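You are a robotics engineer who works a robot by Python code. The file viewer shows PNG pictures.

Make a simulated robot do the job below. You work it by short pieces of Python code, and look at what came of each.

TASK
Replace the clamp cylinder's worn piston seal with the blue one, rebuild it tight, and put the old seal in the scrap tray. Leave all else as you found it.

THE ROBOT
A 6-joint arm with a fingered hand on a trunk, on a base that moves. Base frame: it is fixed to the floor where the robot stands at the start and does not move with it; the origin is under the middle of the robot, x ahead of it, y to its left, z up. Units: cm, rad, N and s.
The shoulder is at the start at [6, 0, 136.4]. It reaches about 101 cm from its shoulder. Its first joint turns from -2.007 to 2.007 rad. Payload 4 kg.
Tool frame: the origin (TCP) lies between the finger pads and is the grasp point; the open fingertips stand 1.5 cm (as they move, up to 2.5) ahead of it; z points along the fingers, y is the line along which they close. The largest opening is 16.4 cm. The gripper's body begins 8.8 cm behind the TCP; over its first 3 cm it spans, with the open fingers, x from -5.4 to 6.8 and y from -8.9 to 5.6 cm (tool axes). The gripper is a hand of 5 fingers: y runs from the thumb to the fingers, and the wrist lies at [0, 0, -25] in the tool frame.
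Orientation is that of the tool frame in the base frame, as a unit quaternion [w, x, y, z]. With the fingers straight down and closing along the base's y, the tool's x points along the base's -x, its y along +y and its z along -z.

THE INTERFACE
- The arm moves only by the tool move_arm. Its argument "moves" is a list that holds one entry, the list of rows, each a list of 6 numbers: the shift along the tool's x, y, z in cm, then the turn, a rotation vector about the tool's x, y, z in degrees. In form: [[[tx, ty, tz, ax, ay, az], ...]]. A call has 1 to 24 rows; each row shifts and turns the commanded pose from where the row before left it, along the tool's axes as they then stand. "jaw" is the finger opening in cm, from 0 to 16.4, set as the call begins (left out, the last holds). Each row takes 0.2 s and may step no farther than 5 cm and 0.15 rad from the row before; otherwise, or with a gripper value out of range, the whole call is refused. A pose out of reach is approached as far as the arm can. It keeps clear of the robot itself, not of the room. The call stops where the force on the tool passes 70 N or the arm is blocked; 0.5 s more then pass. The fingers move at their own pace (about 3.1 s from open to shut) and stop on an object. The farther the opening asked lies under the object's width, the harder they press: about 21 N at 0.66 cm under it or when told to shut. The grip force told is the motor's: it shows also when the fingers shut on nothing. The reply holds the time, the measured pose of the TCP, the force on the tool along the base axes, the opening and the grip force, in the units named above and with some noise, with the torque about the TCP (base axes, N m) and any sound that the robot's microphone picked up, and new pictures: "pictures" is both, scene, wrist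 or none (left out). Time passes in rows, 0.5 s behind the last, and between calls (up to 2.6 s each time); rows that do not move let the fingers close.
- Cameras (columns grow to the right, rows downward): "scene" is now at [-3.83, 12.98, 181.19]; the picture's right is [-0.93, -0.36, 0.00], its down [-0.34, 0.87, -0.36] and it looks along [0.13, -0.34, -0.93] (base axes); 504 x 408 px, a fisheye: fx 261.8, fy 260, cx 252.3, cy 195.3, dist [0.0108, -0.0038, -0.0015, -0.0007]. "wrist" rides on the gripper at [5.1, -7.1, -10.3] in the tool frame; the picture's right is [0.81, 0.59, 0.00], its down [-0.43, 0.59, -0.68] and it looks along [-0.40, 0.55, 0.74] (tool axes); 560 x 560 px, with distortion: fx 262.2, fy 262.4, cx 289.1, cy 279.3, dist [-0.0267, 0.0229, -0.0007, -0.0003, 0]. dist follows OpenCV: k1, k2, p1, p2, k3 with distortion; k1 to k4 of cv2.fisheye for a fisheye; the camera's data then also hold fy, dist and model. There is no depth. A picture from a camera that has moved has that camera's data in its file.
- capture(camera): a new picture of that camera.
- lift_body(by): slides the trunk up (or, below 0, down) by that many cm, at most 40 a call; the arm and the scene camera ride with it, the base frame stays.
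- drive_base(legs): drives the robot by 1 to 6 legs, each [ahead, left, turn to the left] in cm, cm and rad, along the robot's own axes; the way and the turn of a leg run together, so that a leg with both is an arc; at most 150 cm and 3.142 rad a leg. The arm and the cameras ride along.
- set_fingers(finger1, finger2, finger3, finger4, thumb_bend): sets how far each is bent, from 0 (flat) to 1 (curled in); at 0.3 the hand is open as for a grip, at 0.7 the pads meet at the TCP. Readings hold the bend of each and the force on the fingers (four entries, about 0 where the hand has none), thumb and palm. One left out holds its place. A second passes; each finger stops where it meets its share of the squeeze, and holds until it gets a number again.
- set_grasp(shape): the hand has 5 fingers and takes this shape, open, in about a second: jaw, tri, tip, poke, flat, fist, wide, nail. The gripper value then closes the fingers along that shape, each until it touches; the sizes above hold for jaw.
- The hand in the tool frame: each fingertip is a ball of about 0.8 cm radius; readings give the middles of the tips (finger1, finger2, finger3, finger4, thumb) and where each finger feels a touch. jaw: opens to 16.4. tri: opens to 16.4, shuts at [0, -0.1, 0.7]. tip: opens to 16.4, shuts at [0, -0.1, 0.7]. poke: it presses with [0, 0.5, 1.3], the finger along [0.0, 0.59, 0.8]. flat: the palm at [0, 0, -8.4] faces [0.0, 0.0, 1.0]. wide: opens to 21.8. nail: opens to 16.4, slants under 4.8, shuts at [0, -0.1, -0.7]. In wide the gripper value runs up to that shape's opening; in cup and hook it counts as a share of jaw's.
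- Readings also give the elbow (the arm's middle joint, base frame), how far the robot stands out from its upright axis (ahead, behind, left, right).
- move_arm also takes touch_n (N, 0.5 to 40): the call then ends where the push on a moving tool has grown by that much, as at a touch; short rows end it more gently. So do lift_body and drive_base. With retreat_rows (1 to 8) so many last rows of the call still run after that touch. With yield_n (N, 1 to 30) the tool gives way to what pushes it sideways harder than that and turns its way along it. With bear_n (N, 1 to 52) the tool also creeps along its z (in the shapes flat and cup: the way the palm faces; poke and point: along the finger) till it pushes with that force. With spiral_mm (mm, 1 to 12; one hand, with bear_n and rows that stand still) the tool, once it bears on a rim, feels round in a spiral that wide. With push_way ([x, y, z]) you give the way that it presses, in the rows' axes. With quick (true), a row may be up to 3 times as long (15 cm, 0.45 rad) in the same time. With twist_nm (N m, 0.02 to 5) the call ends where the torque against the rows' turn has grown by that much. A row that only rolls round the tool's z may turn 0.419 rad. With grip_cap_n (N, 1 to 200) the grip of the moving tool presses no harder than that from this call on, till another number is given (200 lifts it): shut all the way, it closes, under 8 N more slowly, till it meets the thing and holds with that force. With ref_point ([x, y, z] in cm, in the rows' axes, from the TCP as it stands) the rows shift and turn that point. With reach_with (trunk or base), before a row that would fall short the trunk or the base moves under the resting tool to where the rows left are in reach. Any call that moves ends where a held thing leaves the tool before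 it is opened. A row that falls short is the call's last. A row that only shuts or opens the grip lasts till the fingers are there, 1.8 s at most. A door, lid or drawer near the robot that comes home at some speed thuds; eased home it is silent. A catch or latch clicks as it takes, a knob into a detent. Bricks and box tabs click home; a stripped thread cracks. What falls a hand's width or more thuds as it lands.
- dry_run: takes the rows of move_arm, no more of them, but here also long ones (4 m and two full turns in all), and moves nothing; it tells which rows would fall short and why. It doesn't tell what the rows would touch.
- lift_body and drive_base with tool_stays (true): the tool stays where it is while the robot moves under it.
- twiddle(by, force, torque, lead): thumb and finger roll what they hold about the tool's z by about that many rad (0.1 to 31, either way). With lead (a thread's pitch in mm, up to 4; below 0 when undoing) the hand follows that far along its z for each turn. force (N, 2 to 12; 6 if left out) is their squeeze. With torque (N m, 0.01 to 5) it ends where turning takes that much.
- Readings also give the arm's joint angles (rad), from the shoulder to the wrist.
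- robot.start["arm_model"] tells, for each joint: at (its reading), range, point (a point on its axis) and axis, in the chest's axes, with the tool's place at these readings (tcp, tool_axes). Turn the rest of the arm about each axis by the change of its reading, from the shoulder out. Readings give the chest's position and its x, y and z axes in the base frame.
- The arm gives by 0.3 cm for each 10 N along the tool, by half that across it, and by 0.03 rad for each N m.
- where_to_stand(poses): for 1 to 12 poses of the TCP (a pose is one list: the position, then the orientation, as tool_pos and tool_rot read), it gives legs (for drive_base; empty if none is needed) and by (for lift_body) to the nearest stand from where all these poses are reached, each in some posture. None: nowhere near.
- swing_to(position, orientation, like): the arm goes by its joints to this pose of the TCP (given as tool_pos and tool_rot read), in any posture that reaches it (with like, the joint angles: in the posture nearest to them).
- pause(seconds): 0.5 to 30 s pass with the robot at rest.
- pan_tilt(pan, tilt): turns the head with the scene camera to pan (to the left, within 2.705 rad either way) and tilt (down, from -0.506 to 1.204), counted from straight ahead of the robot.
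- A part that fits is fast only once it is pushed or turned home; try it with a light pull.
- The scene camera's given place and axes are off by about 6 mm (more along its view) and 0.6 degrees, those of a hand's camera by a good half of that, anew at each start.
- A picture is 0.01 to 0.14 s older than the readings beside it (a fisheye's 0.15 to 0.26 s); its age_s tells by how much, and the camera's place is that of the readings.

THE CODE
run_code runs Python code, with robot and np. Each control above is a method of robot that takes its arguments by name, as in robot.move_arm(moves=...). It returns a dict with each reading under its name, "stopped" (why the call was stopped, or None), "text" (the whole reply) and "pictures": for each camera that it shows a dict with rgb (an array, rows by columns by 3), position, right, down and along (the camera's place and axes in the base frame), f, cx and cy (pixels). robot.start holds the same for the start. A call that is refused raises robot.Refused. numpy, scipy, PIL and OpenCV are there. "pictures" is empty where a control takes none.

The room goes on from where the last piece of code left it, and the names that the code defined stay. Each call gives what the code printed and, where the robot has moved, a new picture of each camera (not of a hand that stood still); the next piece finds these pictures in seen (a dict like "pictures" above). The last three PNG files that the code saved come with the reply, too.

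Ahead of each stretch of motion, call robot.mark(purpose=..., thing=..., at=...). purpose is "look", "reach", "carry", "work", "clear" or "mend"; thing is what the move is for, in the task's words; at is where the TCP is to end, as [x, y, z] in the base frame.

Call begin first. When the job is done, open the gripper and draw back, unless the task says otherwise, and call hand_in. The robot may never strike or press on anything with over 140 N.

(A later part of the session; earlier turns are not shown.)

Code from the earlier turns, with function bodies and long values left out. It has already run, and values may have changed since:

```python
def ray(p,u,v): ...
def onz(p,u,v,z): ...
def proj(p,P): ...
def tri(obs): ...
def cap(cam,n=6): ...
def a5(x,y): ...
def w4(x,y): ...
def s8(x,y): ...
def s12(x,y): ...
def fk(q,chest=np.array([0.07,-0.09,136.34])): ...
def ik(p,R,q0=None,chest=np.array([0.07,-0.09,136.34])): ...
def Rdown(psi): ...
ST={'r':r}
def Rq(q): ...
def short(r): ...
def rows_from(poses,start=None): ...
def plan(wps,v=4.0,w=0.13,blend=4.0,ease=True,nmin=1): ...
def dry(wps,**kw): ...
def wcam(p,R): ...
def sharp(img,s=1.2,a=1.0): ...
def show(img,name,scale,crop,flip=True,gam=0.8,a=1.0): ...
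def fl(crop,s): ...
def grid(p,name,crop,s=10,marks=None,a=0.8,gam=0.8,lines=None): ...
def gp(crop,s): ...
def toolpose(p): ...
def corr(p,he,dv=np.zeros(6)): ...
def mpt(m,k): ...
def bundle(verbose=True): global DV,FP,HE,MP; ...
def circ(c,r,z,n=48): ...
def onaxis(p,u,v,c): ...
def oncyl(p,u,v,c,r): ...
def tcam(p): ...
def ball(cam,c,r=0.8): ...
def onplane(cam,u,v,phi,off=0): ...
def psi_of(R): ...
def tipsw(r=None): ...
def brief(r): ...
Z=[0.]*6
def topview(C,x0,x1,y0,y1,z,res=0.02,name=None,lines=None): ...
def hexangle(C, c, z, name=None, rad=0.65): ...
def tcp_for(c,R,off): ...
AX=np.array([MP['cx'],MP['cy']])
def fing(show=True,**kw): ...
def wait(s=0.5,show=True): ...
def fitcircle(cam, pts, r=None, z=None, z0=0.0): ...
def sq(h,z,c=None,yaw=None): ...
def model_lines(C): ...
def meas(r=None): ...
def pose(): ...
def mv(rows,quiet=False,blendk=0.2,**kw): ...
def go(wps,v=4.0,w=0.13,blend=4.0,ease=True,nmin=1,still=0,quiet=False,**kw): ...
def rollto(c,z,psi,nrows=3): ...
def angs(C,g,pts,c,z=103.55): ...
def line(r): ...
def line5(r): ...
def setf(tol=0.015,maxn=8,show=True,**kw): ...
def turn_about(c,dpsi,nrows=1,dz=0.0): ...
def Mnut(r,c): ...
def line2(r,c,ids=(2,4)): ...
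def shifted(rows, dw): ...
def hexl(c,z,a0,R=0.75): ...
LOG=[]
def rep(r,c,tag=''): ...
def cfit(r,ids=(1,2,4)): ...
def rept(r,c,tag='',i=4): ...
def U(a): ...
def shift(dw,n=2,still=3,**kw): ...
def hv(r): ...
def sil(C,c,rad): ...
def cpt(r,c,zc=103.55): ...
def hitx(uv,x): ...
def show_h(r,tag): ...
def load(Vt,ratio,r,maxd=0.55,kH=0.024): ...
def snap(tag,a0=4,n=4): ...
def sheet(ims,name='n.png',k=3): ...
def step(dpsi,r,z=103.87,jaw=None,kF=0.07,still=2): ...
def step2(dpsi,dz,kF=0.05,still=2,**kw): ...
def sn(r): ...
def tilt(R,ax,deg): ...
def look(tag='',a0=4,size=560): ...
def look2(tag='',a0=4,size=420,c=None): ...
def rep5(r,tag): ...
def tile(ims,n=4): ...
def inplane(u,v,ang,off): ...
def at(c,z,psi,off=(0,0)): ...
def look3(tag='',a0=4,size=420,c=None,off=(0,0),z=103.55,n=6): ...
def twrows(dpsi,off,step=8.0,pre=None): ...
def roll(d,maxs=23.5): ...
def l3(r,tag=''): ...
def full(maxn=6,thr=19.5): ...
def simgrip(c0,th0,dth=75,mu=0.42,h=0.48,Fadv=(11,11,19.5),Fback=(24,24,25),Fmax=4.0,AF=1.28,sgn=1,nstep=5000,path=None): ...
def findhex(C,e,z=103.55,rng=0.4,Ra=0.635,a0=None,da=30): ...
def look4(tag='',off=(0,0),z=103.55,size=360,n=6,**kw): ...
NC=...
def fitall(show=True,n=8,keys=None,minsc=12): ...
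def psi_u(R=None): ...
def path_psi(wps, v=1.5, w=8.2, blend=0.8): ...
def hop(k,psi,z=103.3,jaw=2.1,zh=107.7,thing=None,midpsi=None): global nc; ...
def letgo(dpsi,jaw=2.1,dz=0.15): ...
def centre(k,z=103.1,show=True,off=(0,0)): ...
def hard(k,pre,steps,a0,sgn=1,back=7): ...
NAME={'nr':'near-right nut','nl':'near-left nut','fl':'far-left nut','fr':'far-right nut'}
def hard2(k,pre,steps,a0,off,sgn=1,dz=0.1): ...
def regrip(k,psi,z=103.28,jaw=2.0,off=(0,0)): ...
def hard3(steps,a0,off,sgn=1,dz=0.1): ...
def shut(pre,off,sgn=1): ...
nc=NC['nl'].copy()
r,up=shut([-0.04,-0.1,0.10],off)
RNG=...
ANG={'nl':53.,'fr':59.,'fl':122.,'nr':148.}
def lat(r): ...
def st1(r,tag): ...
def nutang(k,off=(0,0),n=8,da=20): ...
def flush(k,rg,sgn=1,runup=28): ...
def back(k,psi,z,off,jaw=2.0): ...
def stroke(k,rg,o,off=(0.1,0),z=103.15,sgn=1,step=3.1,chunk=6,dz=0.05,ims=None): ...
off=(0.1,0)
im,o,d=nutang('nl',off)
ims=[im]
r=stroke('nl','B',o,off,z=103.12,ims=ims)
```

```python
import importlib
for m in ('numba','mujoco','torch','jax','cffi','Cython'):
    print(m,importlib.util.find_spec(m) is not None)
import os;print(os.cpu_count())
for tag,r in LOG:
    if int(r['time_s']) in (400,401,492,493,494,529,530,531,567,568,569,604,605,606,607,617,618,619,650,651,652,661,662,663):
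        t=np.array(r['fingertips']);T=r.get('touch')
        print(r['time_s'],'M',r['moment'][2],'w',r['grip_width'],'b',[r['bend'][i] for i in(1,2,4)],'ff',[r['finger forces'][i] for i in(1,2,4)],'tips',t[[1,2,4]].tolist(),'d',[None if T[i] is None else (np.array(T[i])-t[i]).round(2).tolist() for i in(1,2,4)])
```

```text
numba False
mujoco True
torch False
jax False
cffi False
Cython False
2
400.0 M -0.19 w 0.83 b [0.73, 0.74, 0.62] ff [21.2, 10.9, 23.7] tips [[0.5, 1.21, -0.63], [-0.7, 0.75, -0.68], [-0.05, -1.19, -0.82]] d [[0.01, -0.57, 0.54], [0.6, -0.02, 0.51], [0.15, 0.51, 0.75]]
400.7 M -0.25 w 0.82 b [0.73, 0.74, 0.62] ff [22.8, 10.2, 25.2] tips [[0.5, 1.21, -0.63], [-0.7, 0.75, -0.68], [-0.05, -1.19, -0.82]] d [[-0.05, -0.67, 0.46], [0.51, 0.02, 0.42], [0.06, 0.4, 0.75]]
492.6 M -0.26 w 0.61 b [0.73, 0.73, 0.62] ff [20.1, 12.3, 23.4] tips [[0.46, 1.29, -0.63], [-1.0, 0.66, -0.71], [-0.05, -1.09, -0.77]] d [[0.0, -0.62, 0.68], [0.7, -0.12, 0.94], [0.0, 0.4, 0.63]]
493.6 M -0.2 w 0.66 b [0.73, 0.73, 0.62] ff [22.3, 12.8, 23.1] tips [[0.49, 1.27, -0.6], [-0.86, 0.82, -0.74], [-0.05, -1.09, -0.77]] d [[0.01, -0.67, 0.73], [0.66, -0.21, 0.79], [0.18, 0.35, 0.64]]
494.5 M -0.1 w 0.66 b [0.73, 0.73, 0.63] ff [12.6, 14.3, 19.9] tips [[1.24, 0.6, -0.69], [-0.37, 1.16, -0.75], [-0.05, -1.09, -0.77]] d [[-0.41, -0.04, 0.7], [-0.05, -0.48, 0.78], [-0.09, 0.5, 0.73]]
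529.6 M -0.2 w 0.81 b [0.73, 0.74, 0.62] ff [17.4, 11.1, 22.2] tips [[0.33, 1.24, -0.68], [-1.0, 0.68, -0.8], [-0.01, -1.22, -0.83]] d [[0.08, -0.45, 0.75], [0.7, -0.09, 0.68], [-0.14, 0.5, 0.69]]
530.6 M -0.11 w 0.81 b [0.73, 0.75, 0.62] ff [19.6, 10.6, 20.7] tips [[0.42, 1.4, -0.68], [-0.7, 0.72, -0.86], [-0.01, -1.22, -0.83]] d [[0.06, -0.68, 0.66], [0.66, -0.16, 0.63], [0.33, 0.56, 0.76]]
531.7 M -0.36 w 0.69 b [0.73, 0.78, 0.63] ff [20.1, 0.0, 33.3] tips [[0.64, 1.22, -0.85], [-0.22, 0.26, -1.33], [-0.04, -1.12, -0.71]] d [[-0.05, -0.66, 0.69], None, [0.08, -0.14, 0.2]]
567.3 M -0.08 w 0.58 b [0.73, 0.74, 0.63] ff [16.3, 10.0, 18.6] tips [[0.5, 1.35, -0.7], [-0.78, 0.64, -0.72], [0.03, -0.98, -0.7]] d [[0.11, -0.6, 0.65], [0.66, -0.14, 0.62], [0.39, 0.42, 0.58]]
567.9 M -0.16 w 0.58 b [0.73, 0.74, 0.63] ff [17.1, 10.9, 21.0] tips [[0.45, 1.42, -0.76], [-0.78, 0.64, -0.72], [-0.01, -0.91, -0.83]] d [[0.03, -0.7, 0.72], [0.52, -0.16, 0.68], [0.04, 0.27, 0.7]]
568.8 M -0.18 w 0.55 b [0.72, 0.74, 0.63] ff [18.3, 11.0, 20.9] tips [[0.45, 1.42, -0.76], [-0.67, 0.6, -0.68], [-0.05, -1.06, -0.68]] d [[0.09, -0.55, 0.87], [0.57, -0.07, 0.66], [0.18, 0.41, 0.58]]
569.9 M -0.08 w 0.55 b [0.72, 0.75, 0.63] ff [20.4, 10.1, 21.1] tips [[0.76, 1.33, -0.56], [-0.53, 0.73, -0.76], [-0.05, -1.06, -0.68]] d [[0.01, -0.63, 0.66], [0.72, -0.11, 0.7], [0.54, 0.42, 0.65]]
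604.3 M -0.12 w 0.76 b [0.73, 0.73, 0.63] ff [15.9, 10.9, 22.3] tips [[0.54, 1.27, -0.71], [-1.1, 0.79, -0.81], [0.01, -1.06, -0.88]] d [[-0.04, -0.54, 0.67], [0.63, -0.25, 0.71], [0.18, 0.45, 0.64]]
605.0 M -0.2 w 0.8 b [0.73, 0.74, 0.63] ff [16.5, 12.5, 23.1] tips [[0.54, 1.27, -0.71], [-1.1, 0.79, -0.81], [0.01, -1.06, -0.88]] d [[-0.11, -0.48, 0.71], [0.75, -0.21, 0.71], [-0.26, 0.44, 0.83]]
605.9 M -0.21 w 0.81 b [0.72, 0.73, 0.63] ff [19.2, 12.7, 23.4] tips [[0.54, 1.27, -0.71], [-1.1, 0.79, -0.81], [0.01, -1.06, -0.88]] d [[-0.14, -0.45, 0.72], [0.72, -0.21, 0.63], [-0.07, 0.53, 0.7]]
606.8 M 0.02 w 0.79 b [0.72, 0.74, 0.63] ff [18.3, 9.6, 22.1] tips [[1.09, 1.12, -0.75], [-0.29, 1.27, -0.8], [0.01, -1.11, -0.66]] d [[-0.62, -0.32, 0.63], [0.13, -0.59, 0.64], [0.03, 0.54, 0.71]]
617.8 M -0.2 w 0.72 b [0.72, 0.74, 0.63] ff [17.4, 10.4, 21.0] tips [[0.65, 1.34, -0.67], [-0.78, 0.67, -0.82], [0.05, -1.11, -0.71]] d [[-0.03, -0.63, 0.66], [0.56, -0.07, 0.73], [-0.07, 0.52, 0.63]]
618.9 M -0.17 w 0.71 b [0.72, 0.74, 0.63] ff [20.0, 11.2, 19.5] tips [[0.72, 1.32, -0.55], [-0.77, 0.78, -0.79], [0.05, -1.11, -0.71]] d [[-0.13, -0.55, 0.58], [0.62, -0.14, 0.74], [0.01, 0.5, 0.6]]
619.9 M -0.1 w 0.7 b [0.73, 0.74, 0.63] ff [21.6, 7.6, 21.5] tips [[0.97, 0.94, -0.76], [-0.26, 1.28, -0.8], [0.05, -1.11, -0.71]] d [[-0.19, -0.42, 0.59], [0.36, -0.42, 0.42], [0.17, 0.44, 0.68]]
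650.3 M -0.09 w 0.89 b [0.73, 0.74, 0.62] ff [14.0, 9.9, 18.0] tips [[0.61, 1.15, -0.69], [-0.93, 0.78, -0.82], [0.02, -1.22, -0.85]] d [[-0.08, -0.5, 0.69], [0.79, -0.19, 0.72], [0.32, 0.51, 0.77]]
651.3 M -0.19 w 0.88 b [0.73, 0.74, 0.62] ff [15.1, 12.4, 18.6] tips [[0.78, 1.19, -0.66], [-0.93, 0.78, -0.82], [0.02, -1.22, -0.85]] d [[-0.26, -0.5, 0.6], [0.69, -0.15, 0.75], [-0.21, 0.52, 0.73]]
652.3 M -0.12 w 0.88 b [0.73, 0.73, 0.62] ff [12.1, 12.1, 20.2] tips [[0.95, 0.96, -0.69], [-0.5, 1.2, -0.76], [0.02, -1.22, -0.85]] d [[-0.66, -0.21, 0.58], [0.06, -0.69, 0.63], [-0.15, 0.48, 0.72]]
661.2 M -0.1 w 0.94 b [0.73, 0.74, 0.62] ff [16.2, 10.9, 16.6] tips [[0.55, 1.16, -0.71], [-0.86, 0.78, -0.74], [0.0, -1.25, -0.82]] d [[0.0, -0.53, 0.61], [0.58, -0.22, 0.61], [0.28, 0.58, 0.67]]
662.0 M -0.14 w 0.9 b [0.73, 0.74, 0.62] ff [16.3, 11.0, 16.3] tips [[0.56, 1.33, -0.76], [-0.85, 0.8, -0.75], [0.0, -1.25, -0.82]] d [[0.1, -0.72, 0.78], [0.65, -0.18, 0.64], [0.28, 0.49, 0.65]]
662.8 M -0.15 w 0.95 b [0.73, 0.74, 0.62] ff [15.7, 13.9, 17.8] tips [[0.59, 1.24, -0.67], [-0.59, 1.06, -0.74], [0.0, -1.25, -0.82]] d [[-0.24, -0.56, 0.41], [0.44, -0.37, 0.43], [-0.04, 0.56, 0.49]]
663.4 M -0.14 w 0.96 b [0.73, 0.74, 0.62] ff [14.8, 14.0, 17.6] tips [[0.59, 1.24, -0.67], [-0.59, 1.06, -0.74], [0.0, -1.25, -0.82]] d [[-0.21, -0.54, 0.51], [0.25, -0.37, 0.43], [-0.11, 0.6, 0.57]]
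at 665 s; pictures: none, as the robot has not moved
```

```python
out=[]
for tag,r in LOG:
    if r['time_s']>=400: continue
    p,R=meas(r);k=min(NC,key=lambda k:np.linalg.norm(NC[k]-p[:2]))
    o=R.T@np.array([*(NC[k]-p[:2]),0])
    out.append("%.0f %s %s %s ps%.0f z%.2f o%.1f,%.1f M%.2f Fz%.0f g%.0f w%.2f %s"%(r['time_s'],k,r['shape'][:4],tag[:5],psi_of(R),p[2],o[0],o[1],r['moment'][2],r['force'][2],r['grasp_force'],r['grip_width'],[round(x) for x in r['finger forces'][:5]] if r['grasp_force']>1 else ''))
print('\n'.join(out))
```

```text
2,-0.0 M-0.08 Fz18 g13 w7.69 [0, 19, 7, 0, 0]
207 nl fing up ps-55 z105.04 o-0.1,0.4 M0.02 Fz2 g0 w7.74 
209 nl poke poke ps-55 z104.99 o-0.1,0.3 M-0.03 Fz0 g0 w0.00 
211 nl poke dn ps-55 z104.89 o-0.1,0.3 M0.01 Fz15 g0 w0.00 
212 nl poke dn ps-55 z104.95 o-0.2,0.4 M-0.03 Fz22 g0 w0.00 
213 nl poke dn ps-55 z104.96 o-0.2,0.3 M-0.01 Fz30 g0 w0.00 
214 nl poke dn ps-55 z104.70 o-0.1,0.4 M-0.02 Fz32 g0 w0.00 
216 nl poke tw ps-43 z104.80 o-0.2,0.4 M-0.03 Fz32 g0 w0.00 
217 nl poke tw ps-31 z104.89 o-0.1,0.1 M0.01 Fz34 g0 w0.00 
218 nl poke tw ps-1 z104.70 o-0.0,0.1 M-0.04 Fz37 g0 w0.00 
220 nl poke light ps-1 z104.38 o-0.3,0.4 M-0.01 Fz-0 g0 w0.00 
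221 nl poke drag ps-1 z104.17 o-0.3,0.3 M-0.01 Fz4 g0 w0.00 
223 nl poke drag ps-1 z104.07 o0.0,0.4 M-0.04 Fz4 g0 w0.00 
224 nl poke drag ps-1 z104.12 o0.2,0.7 M-0.02 Fz3 g0 w0.00 
226 nl poke back ps-1 z104.10 o0.1,1.2 M0.03 Fz0 g0 w0.00 
228 nr poke hover ps-41 z105.15 o0.7,0.6 M-0.02 Fz-1 g0 w0.00 
230 nr poke dn ps-41 z105.08 o0.4,0.3 M0.04 Fz11 g0 w0.00 
231 nr poke ld ps-41 z104.93 o0.5,0.4 M0.00 Fz16 g0 w0.00 
233 nr poke ld ps-41 z104.95 o0.6,0.4 M0.01 Fz26 g0 w0.00 
234 nr poke push ps-41 z105.03 o0.7,0.3 M0.02 Fz24 g0 w0.00 
235 nr poke push ps-41 z105.07 o0.5,0.2 M-0.02 Fz25 g0 w0.00 
236 nr poke push ps-41 z105.14 o0.6,0.1 M0.02 Fz26 g0 w0.00 
238 nr poke push ps-41 z105.18 o0.6,0.1 M0.00 Fz26 g0 w0.00 
239 nr poke push ps-41 z105.19 o0.6,0.1 M0.02 Fz27 g0 w0.00 
240 nr poke push ps-41 z105.01 o0.7,0.1 M0.02 Fz27 g0 w0.00 
241 nr poke push ps-42 z105.06 o0.7,0.0 M0.02 Fz27 g0 w0.00 
242 nr poke up ps-42 z104.99 o0.7,0.1 M0.03 Fz22 g0 w0.00 
244 nr poke up ps-41 z105.05 o0.6,-0.1 M0.02 Fz18 g0 w0.00 
244 nr poke up ps-41 z105.17 o0.6,-0.2 M0.01 Fz15 g0 w0.00 
246 nr poke up ps-41 z104.73 o0.6,-0.7 M-0.03 Fz3 g0 w0.00 
247 nr poke hover ps-41 z105.10 o0.8,0.7 M0.00 Fz-0 g0 w0.00 
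248 nr poke mv ps-41 z105.32 o0.8,0.2 M-0.02 Fz1 g0 w0.00 
249 nr poke dn ps-41 z105.05 o0.9,0.5 M0.01 Fz6 g0 w0.00 
250 nr poke ld ps-41 z105.03 o0.9,0.4 M0.01 Fz14 g0 w0.00 
251 nr poke ld ps-41 z104.99 o0.9,0.3 M0.01 Fz25 g0 w0.00 
253 nr poke ld ps-41 z105.02 o0.9,0.3 M0.05 Fz36 g0 w0.00 
254 nr poke ld ps-41 z105.14 o0.9,0.3 M0.03 Fz46 g0 w0.00 
255 nr poke tilt ps-41 z105.05 o1.0,0.1 M0.03 Fz43 g0 w0.00 
256 nr poke ld ps-41 z105.09 o1.0,0.1 M0.05 Fz48 g0 w0.00 
258 nr poke ld ps-41 z104.96 o1.0,0.1 M0.09 Fz50 g0 w0.00 
259 nr poke push ps-41 z103.67 o1.3,-0.4 M0.03 Fz14 g0 w0.00 
265 nr tip above ps-175 z108.62 o0.0,0.1 M0.00 Fz0 g1 w2.77 [0, 0, 0, 0, 0]
266 nr tip down ps-175 z103.90 o0.0,0.2 M-0.01 Fz0 g0 w1.91 
268 nr tip grip ps-175 z103.81 o0.2,0.1 M-0.03 Fz-0 g14 w1.38 [0, 7, 6, 0, 10]
269 nr tip turn ps-161 z103.73 o0.1,0.1 M-0.07 Fz0 g19 w1.31 [0, 9, 11, 0, 16]
270 nr tip turn ps-147 z103.92 o0.3,-0.1 M0.01 Fz-0 g17 w1.30 [0, 9, 5, 0, 10]
271 nr tip cw ps-157 z103.89 o0.3,-0.1 M0.06 Fz0 g21 w1.31 [0, 15, 6, 0, 17]
272 nr tip cw ps-167 z103.87 o0.4,-0.2 M0.11 Fz0 g21 w1.34 [0, 16, 4, 0, 19]
273 nr tip cw ps-177 z103.93 o0.5,-0.2 M-0.05 Fz1 g4 w0.82 [0, 0, 0, 0, 0]
274 nr tip ease ps-177 z103.79 o0.9,-0.0 M0.02 Fz0 g0 w1.54 
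275 nr tip open ps-174 z103.93 o0.0,0.2 M-0.03 Fz0 g0 w2.18 
277 nr tip grip ps-170 z103.77 o0.1,0.1 M-0.02 Fz-0 g18 w1.36 [0, 8, 8, 0, 14]
278 nr tip pull ps-170 z103.81 o0.1,0.1 M-0.01 Fz-2 g18 w1.34 [0, 8, 8, 0, 14]
278 nr tip pull ps-170 z103.70 o0.1,0.1 M0.00 Fz-5 g17 w1.33 [0, 8, 8, 0, 13]
279 nr tip st ps-162 z103.88 o-0.1,0.1 M-0.06 Fz-4 g18 w1.27 [0, 7, 9, 0, 12]
280 nr tip st ps-154 z103.89 o-0.1,0.0 M-0.05 Fz-3 g16 w1.26 [0, 8, 9, 0, 12]
280 nr tip st ps-154 z103.91 o-0.1,0.1 M-0.01 Fz-7 g17 w1.30 [0, 8, 8, 0, 12]
281 nr tip st ps-154 z104.11 o-0.0,0.1 M-0.02 Fz-9 g17 w1.29 [0, 7, 9, 0, 12]
282 nr tip open ps-154 z104.19 o-0.0,0.1 M-0.01 Fz-0 g0 w1.69 
288 nr poke hover ps-41 z105.45 o0.9,0.5 M-0.01 Fz-0 g0 w0.01 
290 nr poke dn ps-41 z105.10 o1.0,0.2 M-0.03 Fz9 g0 w0.01 
291 nr poke ld ps-41 z105.11 o1.0,0.1 M0.00 Fz16 g0 w0.01 
292 nr poke ld ps-41 z104.98 o1.0,-0.1 M0.03 Fz24 g0 w0.01 
293 nr poke ld ps-41 z105.09 o1.0,-0.1 M0.03 Fz28 g0 w0.01 
295 nr poke ld ps-41 z104.97 o1.0,-0.2 M0.02 Fz28 g0 w0.01 
303 nr fing hover ps-61 z105.56 o1.2,0.2 M-0.01 Fz-0 g0 w3.14 
305 nr fing dn ps-61 z104.64 o1.3,0.1 M0.03 Fz0 g0 w3.14 
306 nr fing ld ps-61 z104.46 o1.1,0.0 M0.16 Fz8 g5 w3.17 [0, 7, 0, 0, 2]
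308 nr fing hover ps-61 z104.78 o1.1,0.2 M-0.01 Fz0 g1 w3.16 
309 nr fing hover ps-61 z105.24 o1.0,0.4 M0.01 Fz-0 g0 w3.18 
310 nr fing dn ps-61 z104.86 o0.9,0.4 M-0.01 Fz8 g4 w3.12 [0, 0, 0, 0, 9]
311 nr fing dn ps-61 z104.81 o0.9,0.5 M0.00 Fz11 g6 w3.10 [0, 0, 0, 0, 13]
313 nr fing ld ps-61 z104.50 o1.0,0.1 M0.13 Fz13 g7 w3.06 [0, 6, 0, 0, 7]
314 nr fing f2 ps-61 z104.55 o1.0,-0.0 M0.02 Fz13 g7 w3.04 [0, 10, 0, 0, 5]
322 nr jaw above ps-44 z108.48 o0.2,-0.2 M-0.07 Fz-1 g0 w2.18 
324 nr jaw down ps-42 z103.82 o-0.2,0.2 M0.00 Fz0 g0 w2.18 
327 nr jaw grip ps-49 z104.95 o-0.1,-0.1 M-0.02 Fz3 g20 w0.59 [0, 0, 0, 0, 0]
328 nr jaw hold ps-49 z104.96 o-0.1,-0.1 M0.02 Fz3 g21 w0.59 [0, 0, 0, 0, 0]
330 nr jaw dn ps-49 z105.25 o0.2,0.1 M-0.03 Fz10 g8 w0.00 [0, 23, 0, 0, 0]
331 nr jaw ld ps-49 z105.17 o0.0,0.1 M0.02 Fz17 g18 w0.00 [0, 0, 0, 0, 0]
332 nr jaw ld ps-49 z105.15 o0.0,0.1 M0.00 Fz22 g21 w0.00 [0, 0, 0, 0, 0]
333 nr jaw ld ps-49 z105.14 o-0.0,0.1 M0.04 Fz31 g21 w0.00 [0, 65, 0, 0, 0]
334 nr jaw ld ps-49 z105.13 o-0.0,0.1 M0.03 Fz38 g22 w0.00 [0, 70, 0, 0, 0]
335 nr jaw ld ps-49 z105.07 o0.0,0.0 M0.06 Fz46 g21 w0.00 [0, 76, 0, 0, 0]
336 nr jaw tw ps-25 z105.01 o0.1,-0.0 M-0.09 Fz46 g21 w0.00 [0, 68, 1, 0, 0]
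336 nr jaw hold ps-25 z105.00 o0.1,-0.0 M-0.04 Fz45 g21 w0.00 [0, 74, 2, 0, 0]
339 nr jaw open ps-43 z105.14 o-0.1,0.0 M-0.05 Fz-0 g0 w1.93 
341 nr jaw down ps-44 z103.67 o0.0,-0.1 M0.01 Fz6 g0 w1.96 
343 nr jaw cap7 ps-44 z103.94 o-0.1,0.0 M0.00 Fz3 g7 w0.00 [8, 7, 9, 9, 7]
344 nr jaw tw ps-32 z103.95 o-0.1,0.0 M-0.23 Fz4 g7 w0.00 [10, 8, 12, 10, 9]
345 nr jaw tw ps-21 z103.98 o-0.1,0.1 M-0.54 Fz4 g7 w0.00 [12, 11, 23, 9, 9]
348 nr jaw open ps-41 z103.98 o-0.1,-0.0 M0.00 Fz-0 g0 w2.13 
349 nr jaw down ps-50 z103.63 o0.2,-0.1 M0.03 Fz5 g0 w2.13 
350 nr jaw cap7 ps-50 z103.91 o0.1,0.1 M0.01 Fz4 g6 w0.00 [5, 8, 6, 6, 6]
351 nr jaw cap10 ps-50 z103.94 o0.1,0.1 M0.00 Fz6 g10 w0.00 [10, 12, 11, 10, 12]
352 nr jaw tw ps-32 z104.07 o0.2,0.2 M-0.02 Fz4 g10 w0.00 [0, 12, 12, 0, 0]
354 nr jaw back ps-38 z104.00 o-0.1,0.8 M0.02 Fz-2 g11 w0.00 [0, 13, 12, 14, 0]
355 nr jaw open ps-36 z104.18 o0.1,0.5 M0.00 Fz-0 g0 w2.25 
365 nr tip hover ps-172 z108.75 o0.1,-0.0 M-0.01 Fz-0 g1 w2.74 [0, 0, 0, 0, 0]
368 nr tip down ps-174 z104.02 o0.0,-0.0 M-0.03 Fz-0 g0 w2.34 
369 nr tip grip ps-174 z103.82 o-0.1,0.0 M0.06 Fz0 g14 w1.30 [0, 7, 6, 0, 12]
371 nr tip tw ps-132 z103.85 o-0.1,-0.0 M-0.09 Fz-0 g18 w1.41 [0, 7, 9, 0, 10]
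373 nr tip open ps-136 z103.83 o0.1,0.0 M0.02 Fz-0 g0 w2.74 
377 nl tip down ps-47 z103.73 o-0.2,0.8 M0.00 Fz0 g0 w2.74 
379 nl tip grip ps-47 z103.75 o-0.2,0.6 M-0.02 Fz0 g21 w1.50 [0, 10, 10, 0, 12]
380 nl tip tw ps-23 z103.75 o-0.2,0.5 M-0.15 Fz-1 g21 w1.43 [0, 11, 14, 0, 16]
381 nl tip tw ps-7 z103.81 o-0.1,0.4 M-0.08 Fz0 g21 w1.46 [0, 14, 10, 0, 14]
383 nl tip open ps-7 z103.83 o-0.1,0.5 M-0.01 Fz-0 g0 w3.03 
384 nl tip mid ps-24 z104.38 o0.1,-0.1 M-0.02 Fz0 g0 w3.01 
389 nl nail nail ps-24 z104.37 o0.1,-0.0 M0.00 Fz1 g0 w2.39 
391 nl nail down ps-54 z103.25 o-0.1,0.0 M0.00 Fz0 g0 w2.39 
392 nl nail grip ps-54 z103.29 o-0.1,0.1 M-0.03 Fz1 g10 w1.01 [0, 6, 4, 0, 9]
393 nl nail low ps-54 z102.99 o-0.0,-0.2 M0.01 Fz2 g0 w1.56 
395 nl nail grip ps-54 z103.15 o0.0,-0.1 M-0.01 Fz1 g5 w0.96 [0, 3, 4, 0, 5]
396 nl nail tw ps-40 z103.19 o0.0,-0.1 M-0.04 Fz4 g9 w0.93 [0, 4, 6, 0, 8]
397 nl nail tw ps-26 z103.24 o0.0,0.0 M-0.08 Fz6 g17 w0.85 [0, 10, 9, 0, 16]
398 nl nail tw ps-12 z103.20 o-0.0,-0.0 M-0.13 Fz6 g21 w0.84 [0, 15, 12, 0, 22]
398 nl nail tw ps1 z103.32 o0.2,-0.0 M-0.10 Fz4 g21 w0.77 [0, 18, 11, 0, 21]
399 nl nail tw ps7 z103.31 o0.1,-0.1 M-0.19 Fz6 g21 w0.82 [0, 20, 11, 0, 23]
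at 665 s; pictures: none, as the robot has not moved
```

```python
for tag,r in LOG:
    if 323<r['time_s']<356 or 368<r['time_s']<382:
        t=np.array(r['fingertips']);T=r.get('touch') or [None]*5;p,R=meas(r)
        print(r['time_s'],tag,'p',r['tool_pos'],'ps%.0f'%psi_of(R),'F',r['force'],'M',r['moment'][2],'w',r['grip_width'],'gf',r['grasp_force'],'b',r['bend'],'ff',r['finger forces'][:5])
        print('     tips',t.tolist());print('     touch',T)
```

```text
.9, -21.72, 105.14] ps-49 F [-0.5, 3.4, 31.2] M 0.04 w 0.0 gf 20.8 b [0.67, 0.68, 0.69, 0.69, 0.7] ff [0.1, 65.2, 0.0, 0.0, 0.1]
     tips [[0.56, -0.3, 0.99], [0.28, 0.48, 1.03], [-0.66, 0.59, 0.87], [-0.74, -0.3, 0.72], [-0.02, -0.66, 0.67]]
     touch [None, [0.31, 0.4, 1.25], None, None, None]
333.7 ld p [54.91, -21.7, 105.13] ps-49 F [-1.2, 2.1, 37.9] M 0.03 w 0.0 gf 21.5 b [0.67, 0.68, 0.69, 0.69, 0.7] ff [0.1, 69.8, 0.1, 0.0, 0.0]
     tips [[0.48, -0.26, 0.98], [0.28, 0.48, 1.03], [-0.66, 0.59, 0.87], [-0.74, -0.3, 0.72], [-0.02, -0.66, 0.67]]
     touch [None, [0.15, 0.27, 1.16], None, None, None]
334.6 ld p [54.95, -21.68, 105.07] ps-49 F [-1.2, 1.0, 46.2] M 0.06 w 0.0 gf 20.6 b [0.67, 0.68, 0.69, 0.69, 0.7] ff [0.1, 76.5, 0.0, 0.0, 0.0]
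     tips [[0.48, -0.26, 0.98], [0.28, 0.48, 1.03], [-0.66, 0.59, 0.87], [-0.78, -0.37, 0.84], [-0.02, -0.66, 0.67]]
     touch [None, [0.24, 0.28, 1.16], None, None, None]
335.5 tw p [55.12, -21.69, 105.01] ps-25 F [-0.9, 4.1, 45.7] M -0.09 w 0.0 gf 21.1 b [0.68, 0.69, 0.7, 0.7, 0.7] ff [0.1, 67.8, 1.3, 0.1, 0.0]
     tips [[0.49, -0.1, 0.95], [0.12, 0.42, 0.85], [-0.68, 0.26, 0.77], [-0.65, -0.49, 0.67], [0.01, -0.55, 0.69]]
     touch [None, [0.2, 0.3, 1.3], [-1.09, 2.34, -1.01], None, None]
336.0 hold p [55.11, -21.71, 105.0] ps-25 F [0.5, 4.5, 45.1] M -0.04 w 0.0 gf 20.8 b [0.67, 0.69, 0.7, 0.7, 0.7] ff [0.0, 74.4, 1.5, 0.1, 0.1]
     tips [[0.59, -0.05, 0.92], [0.12, 0.42, 0.85], [-0.68, 0.26, 0.77], [-0.65, -0.49, 0.67], [0.01, -0.55, 0.69]]
     touch [None, [0.23, 0.24, 1.38], [-1.11, 2.27, -0.96], None, None]
339.0 open p [54.88, -21.64, 105.14] ps-43 F [0.0, 0.3, -0.4] M -0.05 w 1.93 gf 0.1 b [0.65, 0.65, 0.65, 0.65, 0.65] ff [0.0, 0.0, 0.1, 0.0, 0.1]
     tips [[1.7, -0.55, 0.69], [0.95, 1.47, 0.59], [-1.07, 1.47, 0.68], [-1.72, -0.6, 0.72], [0.04, -1.79, 0.79]]
     touch [None, None, None, None, None]
341.2 down p [55.07, -21.61, 103.67] ps-44 F [0.8, 0.9, 6.0] M 0.01 w 1.96 gf 0.1 b [0.65, 0.66, 0.66, 0.65, 0.65] ff [0.1, 0.5, 1.2, 0.0, 0.0]
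     tips [[1.7, -0.55, 0.69], [0.95, 1.47, 0.59], [-0.96, 1.4, 0.61], [-1.72, -0.6, 0.72], [0.04, -1.79, 0.79]]
     touch [None, [1.01, 1.3, 1.46], [-1.0, 1.32, 1.51], None, None]
343.1 cap7 p [54.89, -21.65, 103.94] ps-44 F [-2.9, 1.1, 2.7] M 0.0 w 0.0 gf 6.6 b [0.7, 0.7, 0.68, 0.68, 0.7] ff [8.1, 7.0, 8.6, 8.6, 7.1]
     tips [[0.59, -0.11, 0.73], [0.63, 0.56, 0.47], [-0.41, 1.06, 0.85], [-0.89, -0.52, 0.78], [-0.03, -0.79, 0.59]]
     touch [[0.43, -0.16, 0.77], [0.41, 0.45, 0.68], [-0.5, 0.71, 1.03], [-0.7, -0.29, 0.87], [-0.03, -0.52, 0.58]]
344.2 tw p [54.89, -21.66, 103.95] ps-32 F [-3.6, 0.2, 4.0] M -0.23 w 0.0 gf 7.0 b [0.7, 0.7, 0.68, 0.68, 0.7] ff [9.6, 7.6, 12.5, 9.5, 8.6]
     tips [[0.62, -0.12, 0.73], [0.43, 0.66, 0.6], [-0.59, 0.83, 0.77], [-0.81, -0.58, 0.76], [-0.06, -0.76, 0.7]]
     touch [[0.56, 0.01, 0.86], [0.34, 0.45, 0.84], [-0.57, 0.69, 0.87], [-0.78, -0.31, 1.24], [-0.07, -0.44, 0.75]]
345.3 tw p [54.85, -21.75, 103.98] ps-21 F [-2.9, -1.3, 4.5] M -0.54 w 0.0 gf 6.8 b [0.7, 0.69, 0.68, 0.69, 0.7] ff [12.4, 10.7, 22.9, 9.4, 9.2]
     tips [[0.73, 0.06, 0.69], [0.63, 0.75, 0.7], [-0.92, 0.77, 0.84], [-0.67, -0.52, 0.82], [-0.06, -0.76, 0.7]]
     touch [[0.65, 0.08, 0.87], [0.46, 0.58, 0.99], [-1.53, 2.83, -1.6], [-0.69, -0.27, 1.02], [-0.14, -0.6, 0.79]]
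347.5 open p [54.93, -21.61, 103.98] ps-41 F [-0.5, 0.7, -0.1] M 0.0 w 2.13 gf 0.0 b [0.65, 0.65, 0.65, 0.65, 0.65] ff [0.1, 0.0, 0.0, 0.0, 0.1]
     tips [[1.72, -0.58, 0.64], [1.0, 1.48, 0.61], [-1.03, 1.56, 0.64], [-1.87, -0.5, 0.73], [-0.04, -1.79, 0.74]]
     touch [None, None, None, None, None]
348.8 down p [55.14, -21.73, 103.63] ps-50 F [0.7, 0.4, 4.7] M 0.03 w 2.13 gf 0.0 b [0.65, 0.65, 0.66, 0.65, 0.65] ff [0.0, 0.0, 0.1, 0.0, 0.0]
     tips [[1.72, -0.58, 0.64], [1.07, 1.41, 0.59], [-1.03, 1.4, 0.61], [-1.87, -0.5, 0.73], [-0.04, -1.79, 0.74]]
     touch [None, None, None, None, None]
350.3 cap7 p [54.94, -21.77, 103.91] ps-50 F [-2.2, -2.2, 4.1] M 0.01 w 0.0 gf 6.1 b [0.7, 0.68, 0.69, 0.69, 0.7] ff [5.1, 8.1, 6.1, 5.5, 5.7]
     tips [[0.79, -0.41, 0.51], [0.89, 0.68, 0.8], [-0.83, 0.61, 0.64], [-0.68, -0.32, 0.82], [0.02, -0.6, 0.7]]
     touch [[0.65, -0.26, 0.6], [0.61, 0.57, 1.09], [-0.45, 0.65, 1.12], [-0.48, -0.09, 0.93], [-0.02, -0.38, 0.7]]
351.1 cap10 p [54.96, -21.78, 103.94] ps-50 F [-2.0, -3.9, 5.5] M 0.0 w 0.0 gf 9.6 b [0.7, 0.68, 0.69, 0.7, 0.7] ff [9.8, 11.6, 10.8, 10.0, 11.6]
     tips [[0.75, -0.39, 0.54], [0.99, 0.61, 0.83], [-0.79, 0.47, 0.65], [-0.51, -0.25, 0.78], [0.03, -0.5, 0.6]]
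     touch [[0.54, -0.22, 0.92], [0.72, 0.65, 1.29], [-0.5, 0.52, 1.2], [-0.42, -0.22, 0.83], [-0.02, -0.42, 0.7]]
352.2 tw p [55.05, -21.9, 104.07] ps-32 F [-2.8, -3.5, 4.5] M -0.02 w 0.0 gf 10.1 b [0.71, 0.68, 0.69, 0.71, 0.7] ff [0.1, 11.7, 11.7, 0.1, 0.1]
     tips [[0.64, -0.36, 0.68], [0.99, 0.61, 0.83], [-1.03, 0.37, 0.71], [-0.3, -0.4, 0.78], [0.09, -0.37, 0.59]]
     touch [None, [0.66, 0.66, 1.17], [-0.65, 0.64, 1.58], None, None]
353.7 back p [54.43, -22.2, 104.0] ps-38 F [2.2, 2.3, -1.9] M 0.02 w 0.0 gf 10.6 b [0.71, 0.67, 0.68, 0.71, 0.7] ff [0.0, 12.6, 12.0, 13.9, 0.0]
     tips [[0.58, -0.22, 0.62], [0.98, 0.65, 0.84], [-0.98, 0.61, 0.81], [-0.3, -0.24, 0.7], [0.01, -0.22, 0.49]]
     touch [None, [0.79, 0.68, 1.44], [-0.64, 0.86, 1.61], [-0.38, -0.16, 1.31], None]
354.8 open p [54.72, -22.12, 104.18] ps-36 F [0.9, -0.4, -0.2] M 0.0 w 2.25 gf 0.1 b [0.65, 0.64, 0.64, 0.64, 0.64] ff [0.1, 0.0, 0.0, 0.1, 0.1]
     tips [[1.83, -0.55, 0.72], [1.13, 1.67, 0.72], [-1.12, 1.6, 0.67], [-1.76, -0.54, 0.75], [-0.04, -1.92, 0.62]]
     touch [None, None, None, None, None]
369.4 grip p [55.03, -21.64, 103.82] ps-174 F [-1.3, 0.8, 0.3] M 0.06 w 1.3 gf 14.3 b [0.2, 0.68, 0.69, 0.23, 0.67] ff [0.0, 7.4, 6.1, 0.0, 12.2]
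     tips [[9.74, -3.05, 0.2], [0.71, 1.02, 0.61], [-0.73, 0.84, 0.47], [-9.33, -2.98, 0.37], [0.0, -1.3, 0.46]]
     touch [None, [0.51, 0.56, 0.59], [-0.45, 0.44, 0.51], None, [0.18, -0.69, 0.52]]
370.7 tw p [55.03, -21.64, 103.85] ps-132 F [-1.1, -1.0, -0.1] M -0.09 w 1.41 gf 17.6 b [0.28, 0.69, 0.68, 0.27, 0.67] ff [0.1, 7.3, 9.2, 0.0, 9.9]
     tips [[8.9, -2.86, 0.57], [0.76, 0.89, 0.52], [-1.01, 0.8, 0.43], [-8.85, -2.9, 0.49], [0.0, -1.3, 0.46]]
     touch [None, [0.38, 0.47, 0.5], [-0.51, 0.63, 0.52], None, [-0.17, -0.69, 0.49]]
373.1 open p [54.85, -21.73, 103.83] ps-136 F [-0.3, 1.4, -0.3] M 0.02 w 2.74 gf 0.1 b [0.0, 0.64, 0.63, 0.0, 0.63] ff [0.0, 0.0, 0.0, 0.0, 0.1]
     tips [[11.23, -3.66, -1.14], [1.21, 1.69, 0.65], [-1.36, 1.66, 0.7], [-11.29, -3.64, -1.1], [0.0, -2.22, 0.65]]
     touch [None, None, None, None, None]
377.2 down p [54.0, -17.73, 103.73] ps-47 F [0.0, 0.3, 0.0] M 0.0 w 2.74 gf 0.0 b [0.0, 0.64, 0.63, 0.0, 0.63] ff [0.0, 0.0, 0.0, 0.1, 0.1]
     tips [[11.23, -3.66, -1.14], [1.21, 1.69, 0.65], [-1.36, 1.66, 0.7], [-11.29, -3.64, -1.1], [0.0, -2.22, 0.65]]
     touch [None, None, None, None, None]
379.2 grip p [54.16, -17.6, 103.75] ps-47 F [2.2, 1.7, 0.5] M -0.02 w 1.5 gf 21.2 b [0.25, 0.68, 0.68, 0.2, 0.67] ff [0.0, 10.4, 10.2, 0.1, 11.9]
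     tips [[9.17, -2.99, 0.42], [0.77, 0.99, 0.52], [-0.97, 0.89, 0.52], [-9.49, -3.03, 0.27], [0.02, -0.64, 0.24]]
     touch [None, [0.41, 0.69, 0.49], [-0.65, 0.87, 0.68], None, [0.01, -0.21, 0.26]]
380.3 tw p [54.37, -17.76, 103.75] ps-23 F [-1.1, 0.9, -0.8] M -0.15 w 1.43 gf 20.7 b [0.27, 0.68, 0.68, 0.2, 0.67] ff [0.1, 11.1, 14.4, 0.0, 16.4]
     tips [[8.85, -2.84, 0.48], [0.5, 1.13, 0.46], [-1.23, 0.75, 0.54], [-9.49, -3.03, 0.27], [-0.07, -0.7, 0.37]]
     touch [None, [0.44, 0.74, 0.49], [-0.9, 0.8, 0.62], None, [-0.28, -0.31, 0.27]]
381.2 tw p [54.59, -17.75, 103.81] ps-7 F [1.6, 0.9, 0.2] M -0.08 w 1.46 gf 21.2 b [0.27, 0.66, 0.7, 0.2, 0.67] ff [0.1, 14.1, 10.1, 0.0, 14.1]
     tips [[8.85, -2.84, 0.48], [1.03, 1.21, 0.55], [-0.5, 0.96, 0.44], [-9.49, -3.03, 0.27], [-0.04, -0.8, 0.31]]
     touch [None, [0.81, 0.94, 0.52], [-0.26, 0.81, 0.4], None, [0.06, -0.27, 0.29]]
at 665 s; pictures: none, as the robot has not moved
```

```python
ANG['nl']=52.
robot.mark(purpose='reach',thing='near-left nut',at=[float(nc[0]),float(nc[1]),103.95])
ST['cmd']=meas()
r=mv([Z,[0,0,0,0,0,2],[0,0,-0.3,0,0,3]],jaw=2.2,quiet=True)
r=go([at(nc,104.6,-15),at(nc,105.6,-58)],v=0.6,w=0.147,blend=0.2,ease=False,quiet=True);st1(r,'up')
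r=robot.set_grasp(shape='jaw');ST['r']=r
r=go([at(nc,105.6,-64)],v=0.6,w=0.03,ease=False,quiet=True,jaw=2.4,still=9);brief(r);print(r['fingertips'])
pt,Rc,ang,x=fitall();print(pt,ang,x)
```

```text
up t669 ps-58 z105.35 M-0.02 Ft[-0.1, -0.6, 0.6] w2.21 gf0.1 ff[0.0, 0.0, 0.0] lag[-1, -1] r[1.81, 1.97, 1.9] 
t 673.1 p [54.7, -17.54, 105.37] psi -63.5 F [0.16, 0.07, 0.07] M [0.0, 0.05, 0.0] w 2.94 gf 20.0 ff [0.1, 0.0, 0.3, 0.0, 0.0, 0.0] 
   >> stops so far: 2, the hardest at 118 N
[[0.61, -0.43, -0.06], [0.54, 0.65, 0.06], [-0.59, 0.74, 0.11], [-0.63, -0.46, -0.04], [-0.06, -1.42, 0.15]]
[ 54.84514001 -17.52178109 105.31988084] {'nr': 54, 'nl': 14, 'fl': 0, 'fr': 44} [-0.  0.  0.]
at 673 s; pictures: scene, wrist, n.png
```

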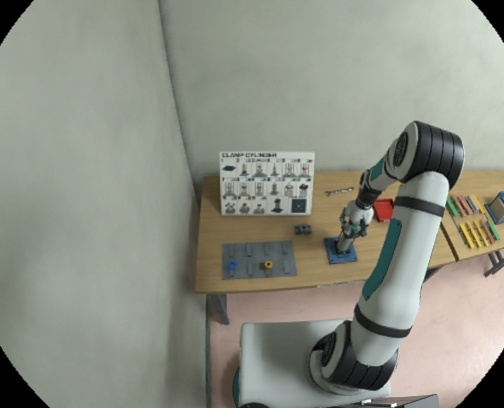

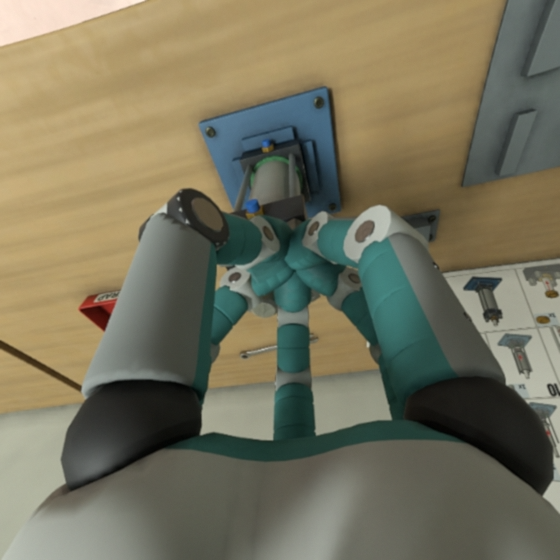

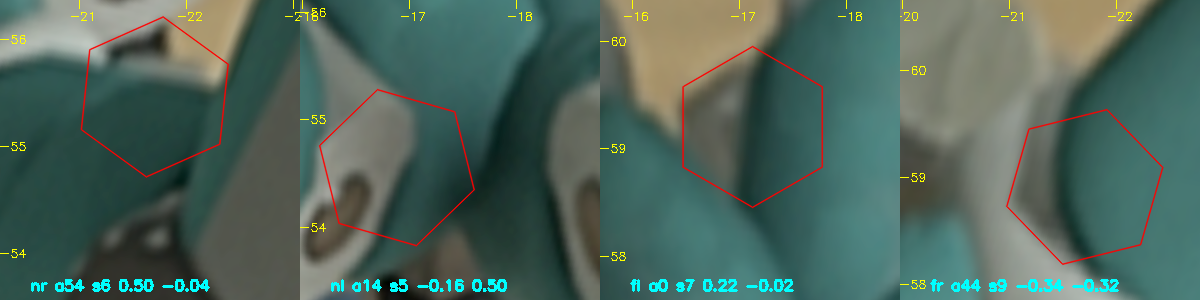

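```python
print(ST['r']['text'])
C=ST['C']
im=grid(C,'w.png',(170,70,400,340),s=4,lines=[proj(C,circ(AX,0.8,106.4)),proj(C,sq(AX,5.8,102.2))] if False else [proj(C,circ(AX,0.8,106.4))])
```

```text
time_s: 673.1
tool_pos: [54.7, -17.54, 105.37]
tool_rot: [-0.002, 0.526, 0.85, 0.002]
force: [-0.4, 0.0, -0.1]
mean force: [0.16, 0.07, 0.07]
moment: [0.0, 0.05, 0.0]
grip_width: 2.94
grasp_force: 20.0
shape: jaw
bend: [0.73, 0.72, 0.72, 0.73, 0.63]
finger forces: [0.1, 0.0, 0.3, 0.0, 0.0, 0.0]
fingertips: [[0.61, -0.43, -0.06], [0.54, 0.65, 0.06], [-0.59, 0.74, 0.11], [-0.63, -0.46, -0.04], [-0.06, -1.42, 0.15]]
joint angles: [0.349, 0.681, 0.0, 1.85, 0.007, 0.611, -0.817]
elbow: [29.66, -8.38, 161.34]
joints allow a turn about the tool's z of: [3.84, -2.094]
trunk travel left (down, up): [-89.2, 9.8]
robot x, y, heading: [0.49, -0.26, -0.003]
stands out: [60.8, 30.8, 30.8, 30.8]
chest position: [0.24, -0.09, 136.33]
chest axes: [[1.0, 0.0, -0.0017], [0.0, 1.0, -0.0002], [0.0017, 0.0002, 1.0]]
head pan, tilt: [-0.002, 0.848]
stops so far: 2, the hardest at 118 N
at 673 s; pictures: w.png
```

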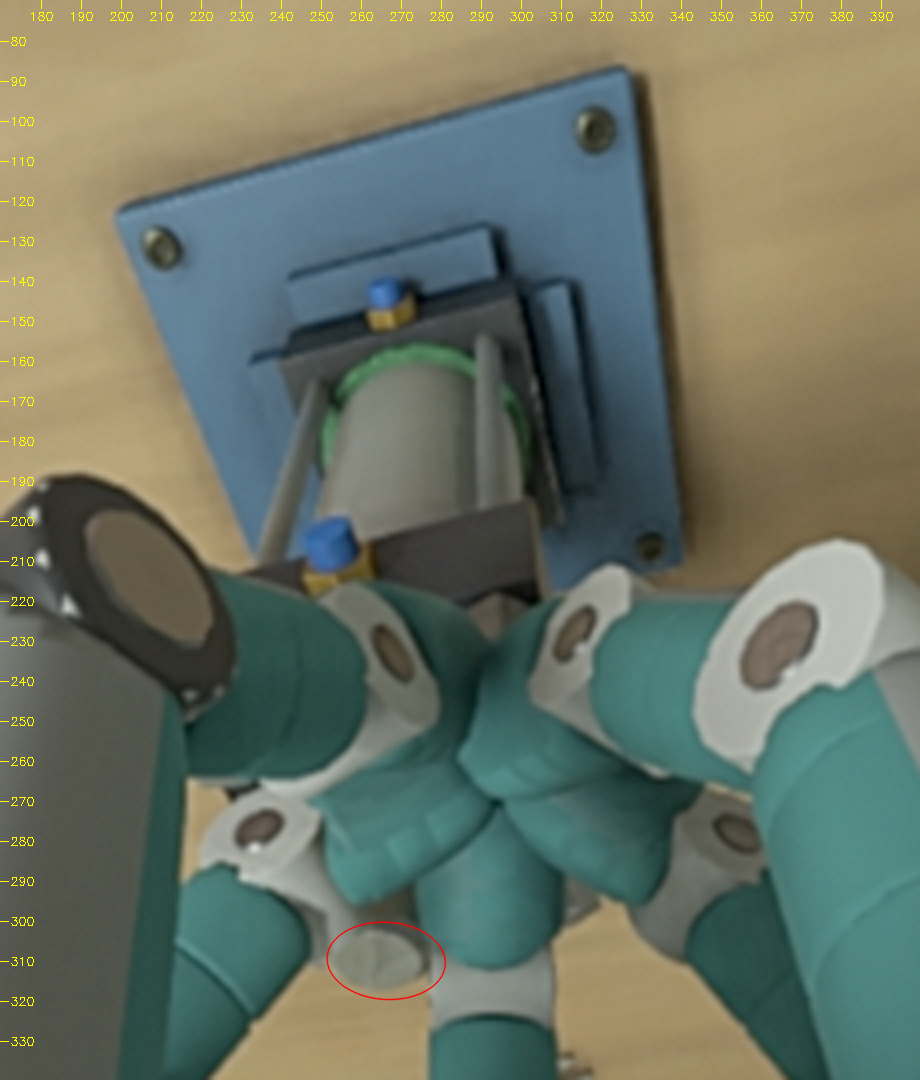

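```python
robot.mark(purpose='mend',thing='near-left nut (reopen the fingers)',at=[float(nc[0]),float(nc[1]),105.3])
ST['cmd']=meas()
r=go([at(nc+[-0.08,0.08],105.4,-59)],v=0.6,w=0.05,ease=False,quiet=True,jaw=3.3,grip_cap_n=7,still=3);brief(r);print(r['fingertips'])
r=mv([Z]*3,jaw=2.3);print(r['fingertips'])
pt,Rc,ang,x=fitall();print(pt,ang,x)
```

```text
t 674.2 p [54.61, -17.33, 105.42] psi -59.1 F [-0.2, -0.1, 0.04] M [-0.02, 0.03, 0.03] w 3.35 gf 0.1 ff [0.0, 0.1, 0.1, 0.0, 0.1, 0.1] 
   >> stops so far: 2, the hardest at 118 N
[[2.28, -0.8, 0.69], [1.36, 1.86, 0.59], [-1.34, 2.0, 0.63], [-2.3, -0.65, 0.53], [-0.03, -2.54, 0.59]]
t 675.4 p [54.6, -17.32, 105.42] psi -59.2 F [0.15, 0.06, -0.02] M [-0.03, 0.06, -0.03] w 2.28 gf 0.0 ff [0.1, 0.0, 0.0, 0.0, 0.1, 0.1] 
   >> stops so far: 2, the hardest at 118 N
[[1.78, -0.61, 0.72], [1.06, 1.54, 0.62], [-1.18, 1.51, 0.57], [-1.79, -0.61, 0.52], [-0.07, -1.94, 0.63]]
[ 54.60568496 -17.22151045 105.39733707] {'nr': 56, 'nl': 58, 'fl': 0, 'fr': 18} [-0.02 -0.08 -0.  ]
at 675 s; pictures: scene, wrist, n.png
```

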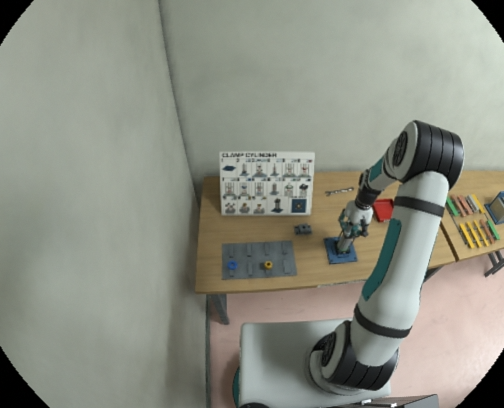

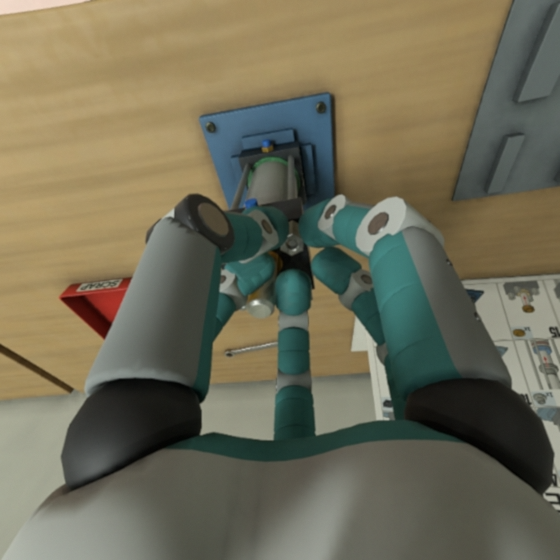

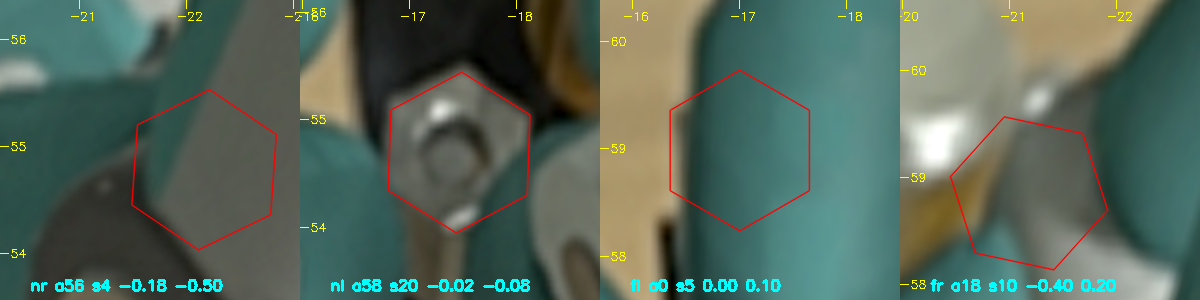

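```python
ANG['nl']=56.
robot.mark(purpose='reach',thing='near-left nut',at=[float(nc[0]),float(nc[1]),103.92])
def st5(r,tag):
    p,R=meas(r);t=np.array(r['fingertips']);LOG.append((tag,r));F=R.T@np.array(r['force']);o=R.T@np.array([*(nc-p[:2]),0])
    print(f"  {tag} t{r['time_s']:.0f} ps{psi_u():.0f} z{p[2]:.2f} o{o[:2].round(2).tolist()} M{r['moment'][2]:.2f} Ft{F.round(1).tolist()} w{r['grip_width']} gf{r['grasp_force']} ff{r['finger forces'][:5]} {r['stopped'] or ''}\n     tips{t.tolist()}\n     touch{r.get('touch')}")
r=go([at(nc+[-0.02,0.0],103.92,-62.5)],v=0.5,w=0.05,ease=True,quiet=True,still=1);st5(r,'down')
if abs(r['force'][2])<3 and np.hypot(*r['force'][:2])<2:
    robot.mark(purpose='work',thing='near-left nut (undo)',at=[float(nc[0]),float(nc[1]),103.92])
    r=mv([Z]*7,jaw=0.0,grip_cap_n=7,quiet=True);st5(r,'grip')
```

```text
down t677 ps-62 z103.95 o[-0.11, 0.04] M-0.02 Ft[0.5, 0.5, 0.2] w2.28 gf0.0 ff[0.1, 0.1, 0.1, 0.0, 0.0] 
     tips[[1.78, -0.61, 0.72], [1.07, 1.59, 0.58], [-1.1, 1.55, 0.58], [-1.79, -0.61, 0.52], [0.02, -1.93, 0.64]]
     touchNone
  grip t679 ps-62 z103.91 o[-0.1, 0.05] M-0.02 Ft[0.9, 0.0, -0.2] w0.91 gf6.1 ff[5.4, 5.9, 5.7, 5.3, 5.6] 
     tips[[1.08, -0.41, 0.71], [0.68, 1.01, 0.58], [-0.81, 1.12, 0.75], [-1.29, -0.4, 0.57], [0.04, -1.2, 0.72]]
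     touch[[0.68, -0.08, 0.7], [0.26, 0.64, 0.57], [-0.46, 0.71, 0.65], [-0.81, -0.21, 0.64], [-0.11, -0.58, 0.65]]
at 679 s; pictures: scene, wrist
```

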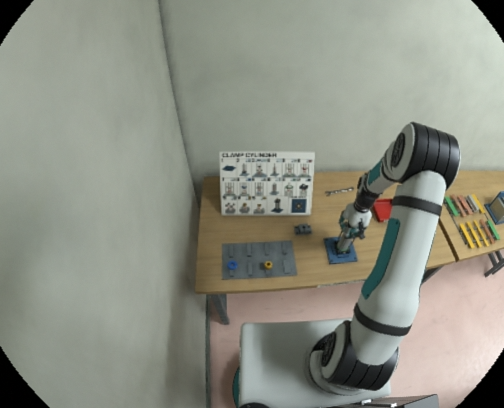

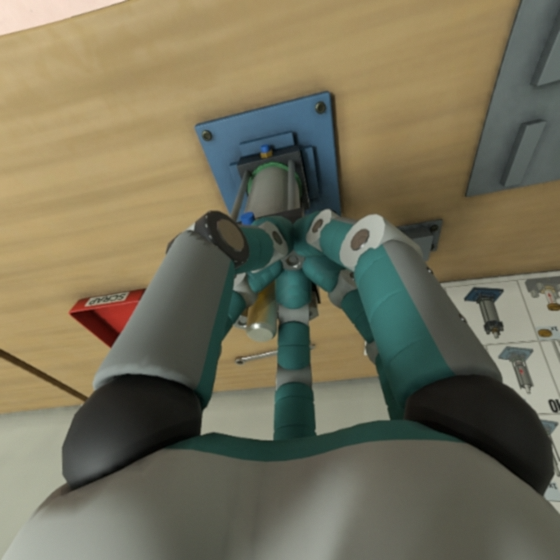

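```python
r=mv([Z]*2,jaw=0.0,grip_cap_n=10,quiet=True);st5(r,'cap10')
t=np.array(r['fingertips']);rr=np.hypot(t[:,0],t[:,1]);print(rr.round(2))
if rr.mean()>1.0:
    r=mv(twrows(10,(0,0),3.4),quiet=True);st5(r,'tw')
```

```text
cap10 t680 ps-62 z103.80 o[-0.11, 0.09] M0.02 Ft[0.7, 0.2, 0.4] w0.97 gf9.6 ff[7.8, 8.0, 8.8, 7.5, 7.7] 
     tips[[1.1, -0.38, 0.65], [0.68, 1.01, 0.58], [-0.81, 1.12, 0.75], [-1.23, -0.41, 0.66], [-0.06, -1.17, 0.62]]
     touch[[0.54, -0.06, 0.58], [0.32, 0.56, 0.59], [-0.51, 0.74, 0.73], [-0.74, -0.21, 0.59], [0.02, -0.67, 0.58]]
[1.16 1.22 1.38 1.3  1.17]
  tw t681 ps-52 z103.78 o[-0.13, 0.02] M-0.07 Ft[0.6, -3.1, 0.0] w0.99 gf10.1 ff[8.4, 8.4, 10.5, 11.0, 10.4] 
     tips[[0.99, -0.29, 0.57], [0.63, 1.01, 0.61], [-0.85, 1.07, 0.6], [-1.22, -0.56, 0.58], [-0.06, -1.17, 0.62]]
     touch[[0.64, -0.08, 0.59], [0.31, 0.59, 0.6], [-0.52, 0.59, 0.63], [-0.82, -0.21, 0.6], [-0.2, -0.73, 0.68]]
at 681 s; pictures: scene, wrist
```

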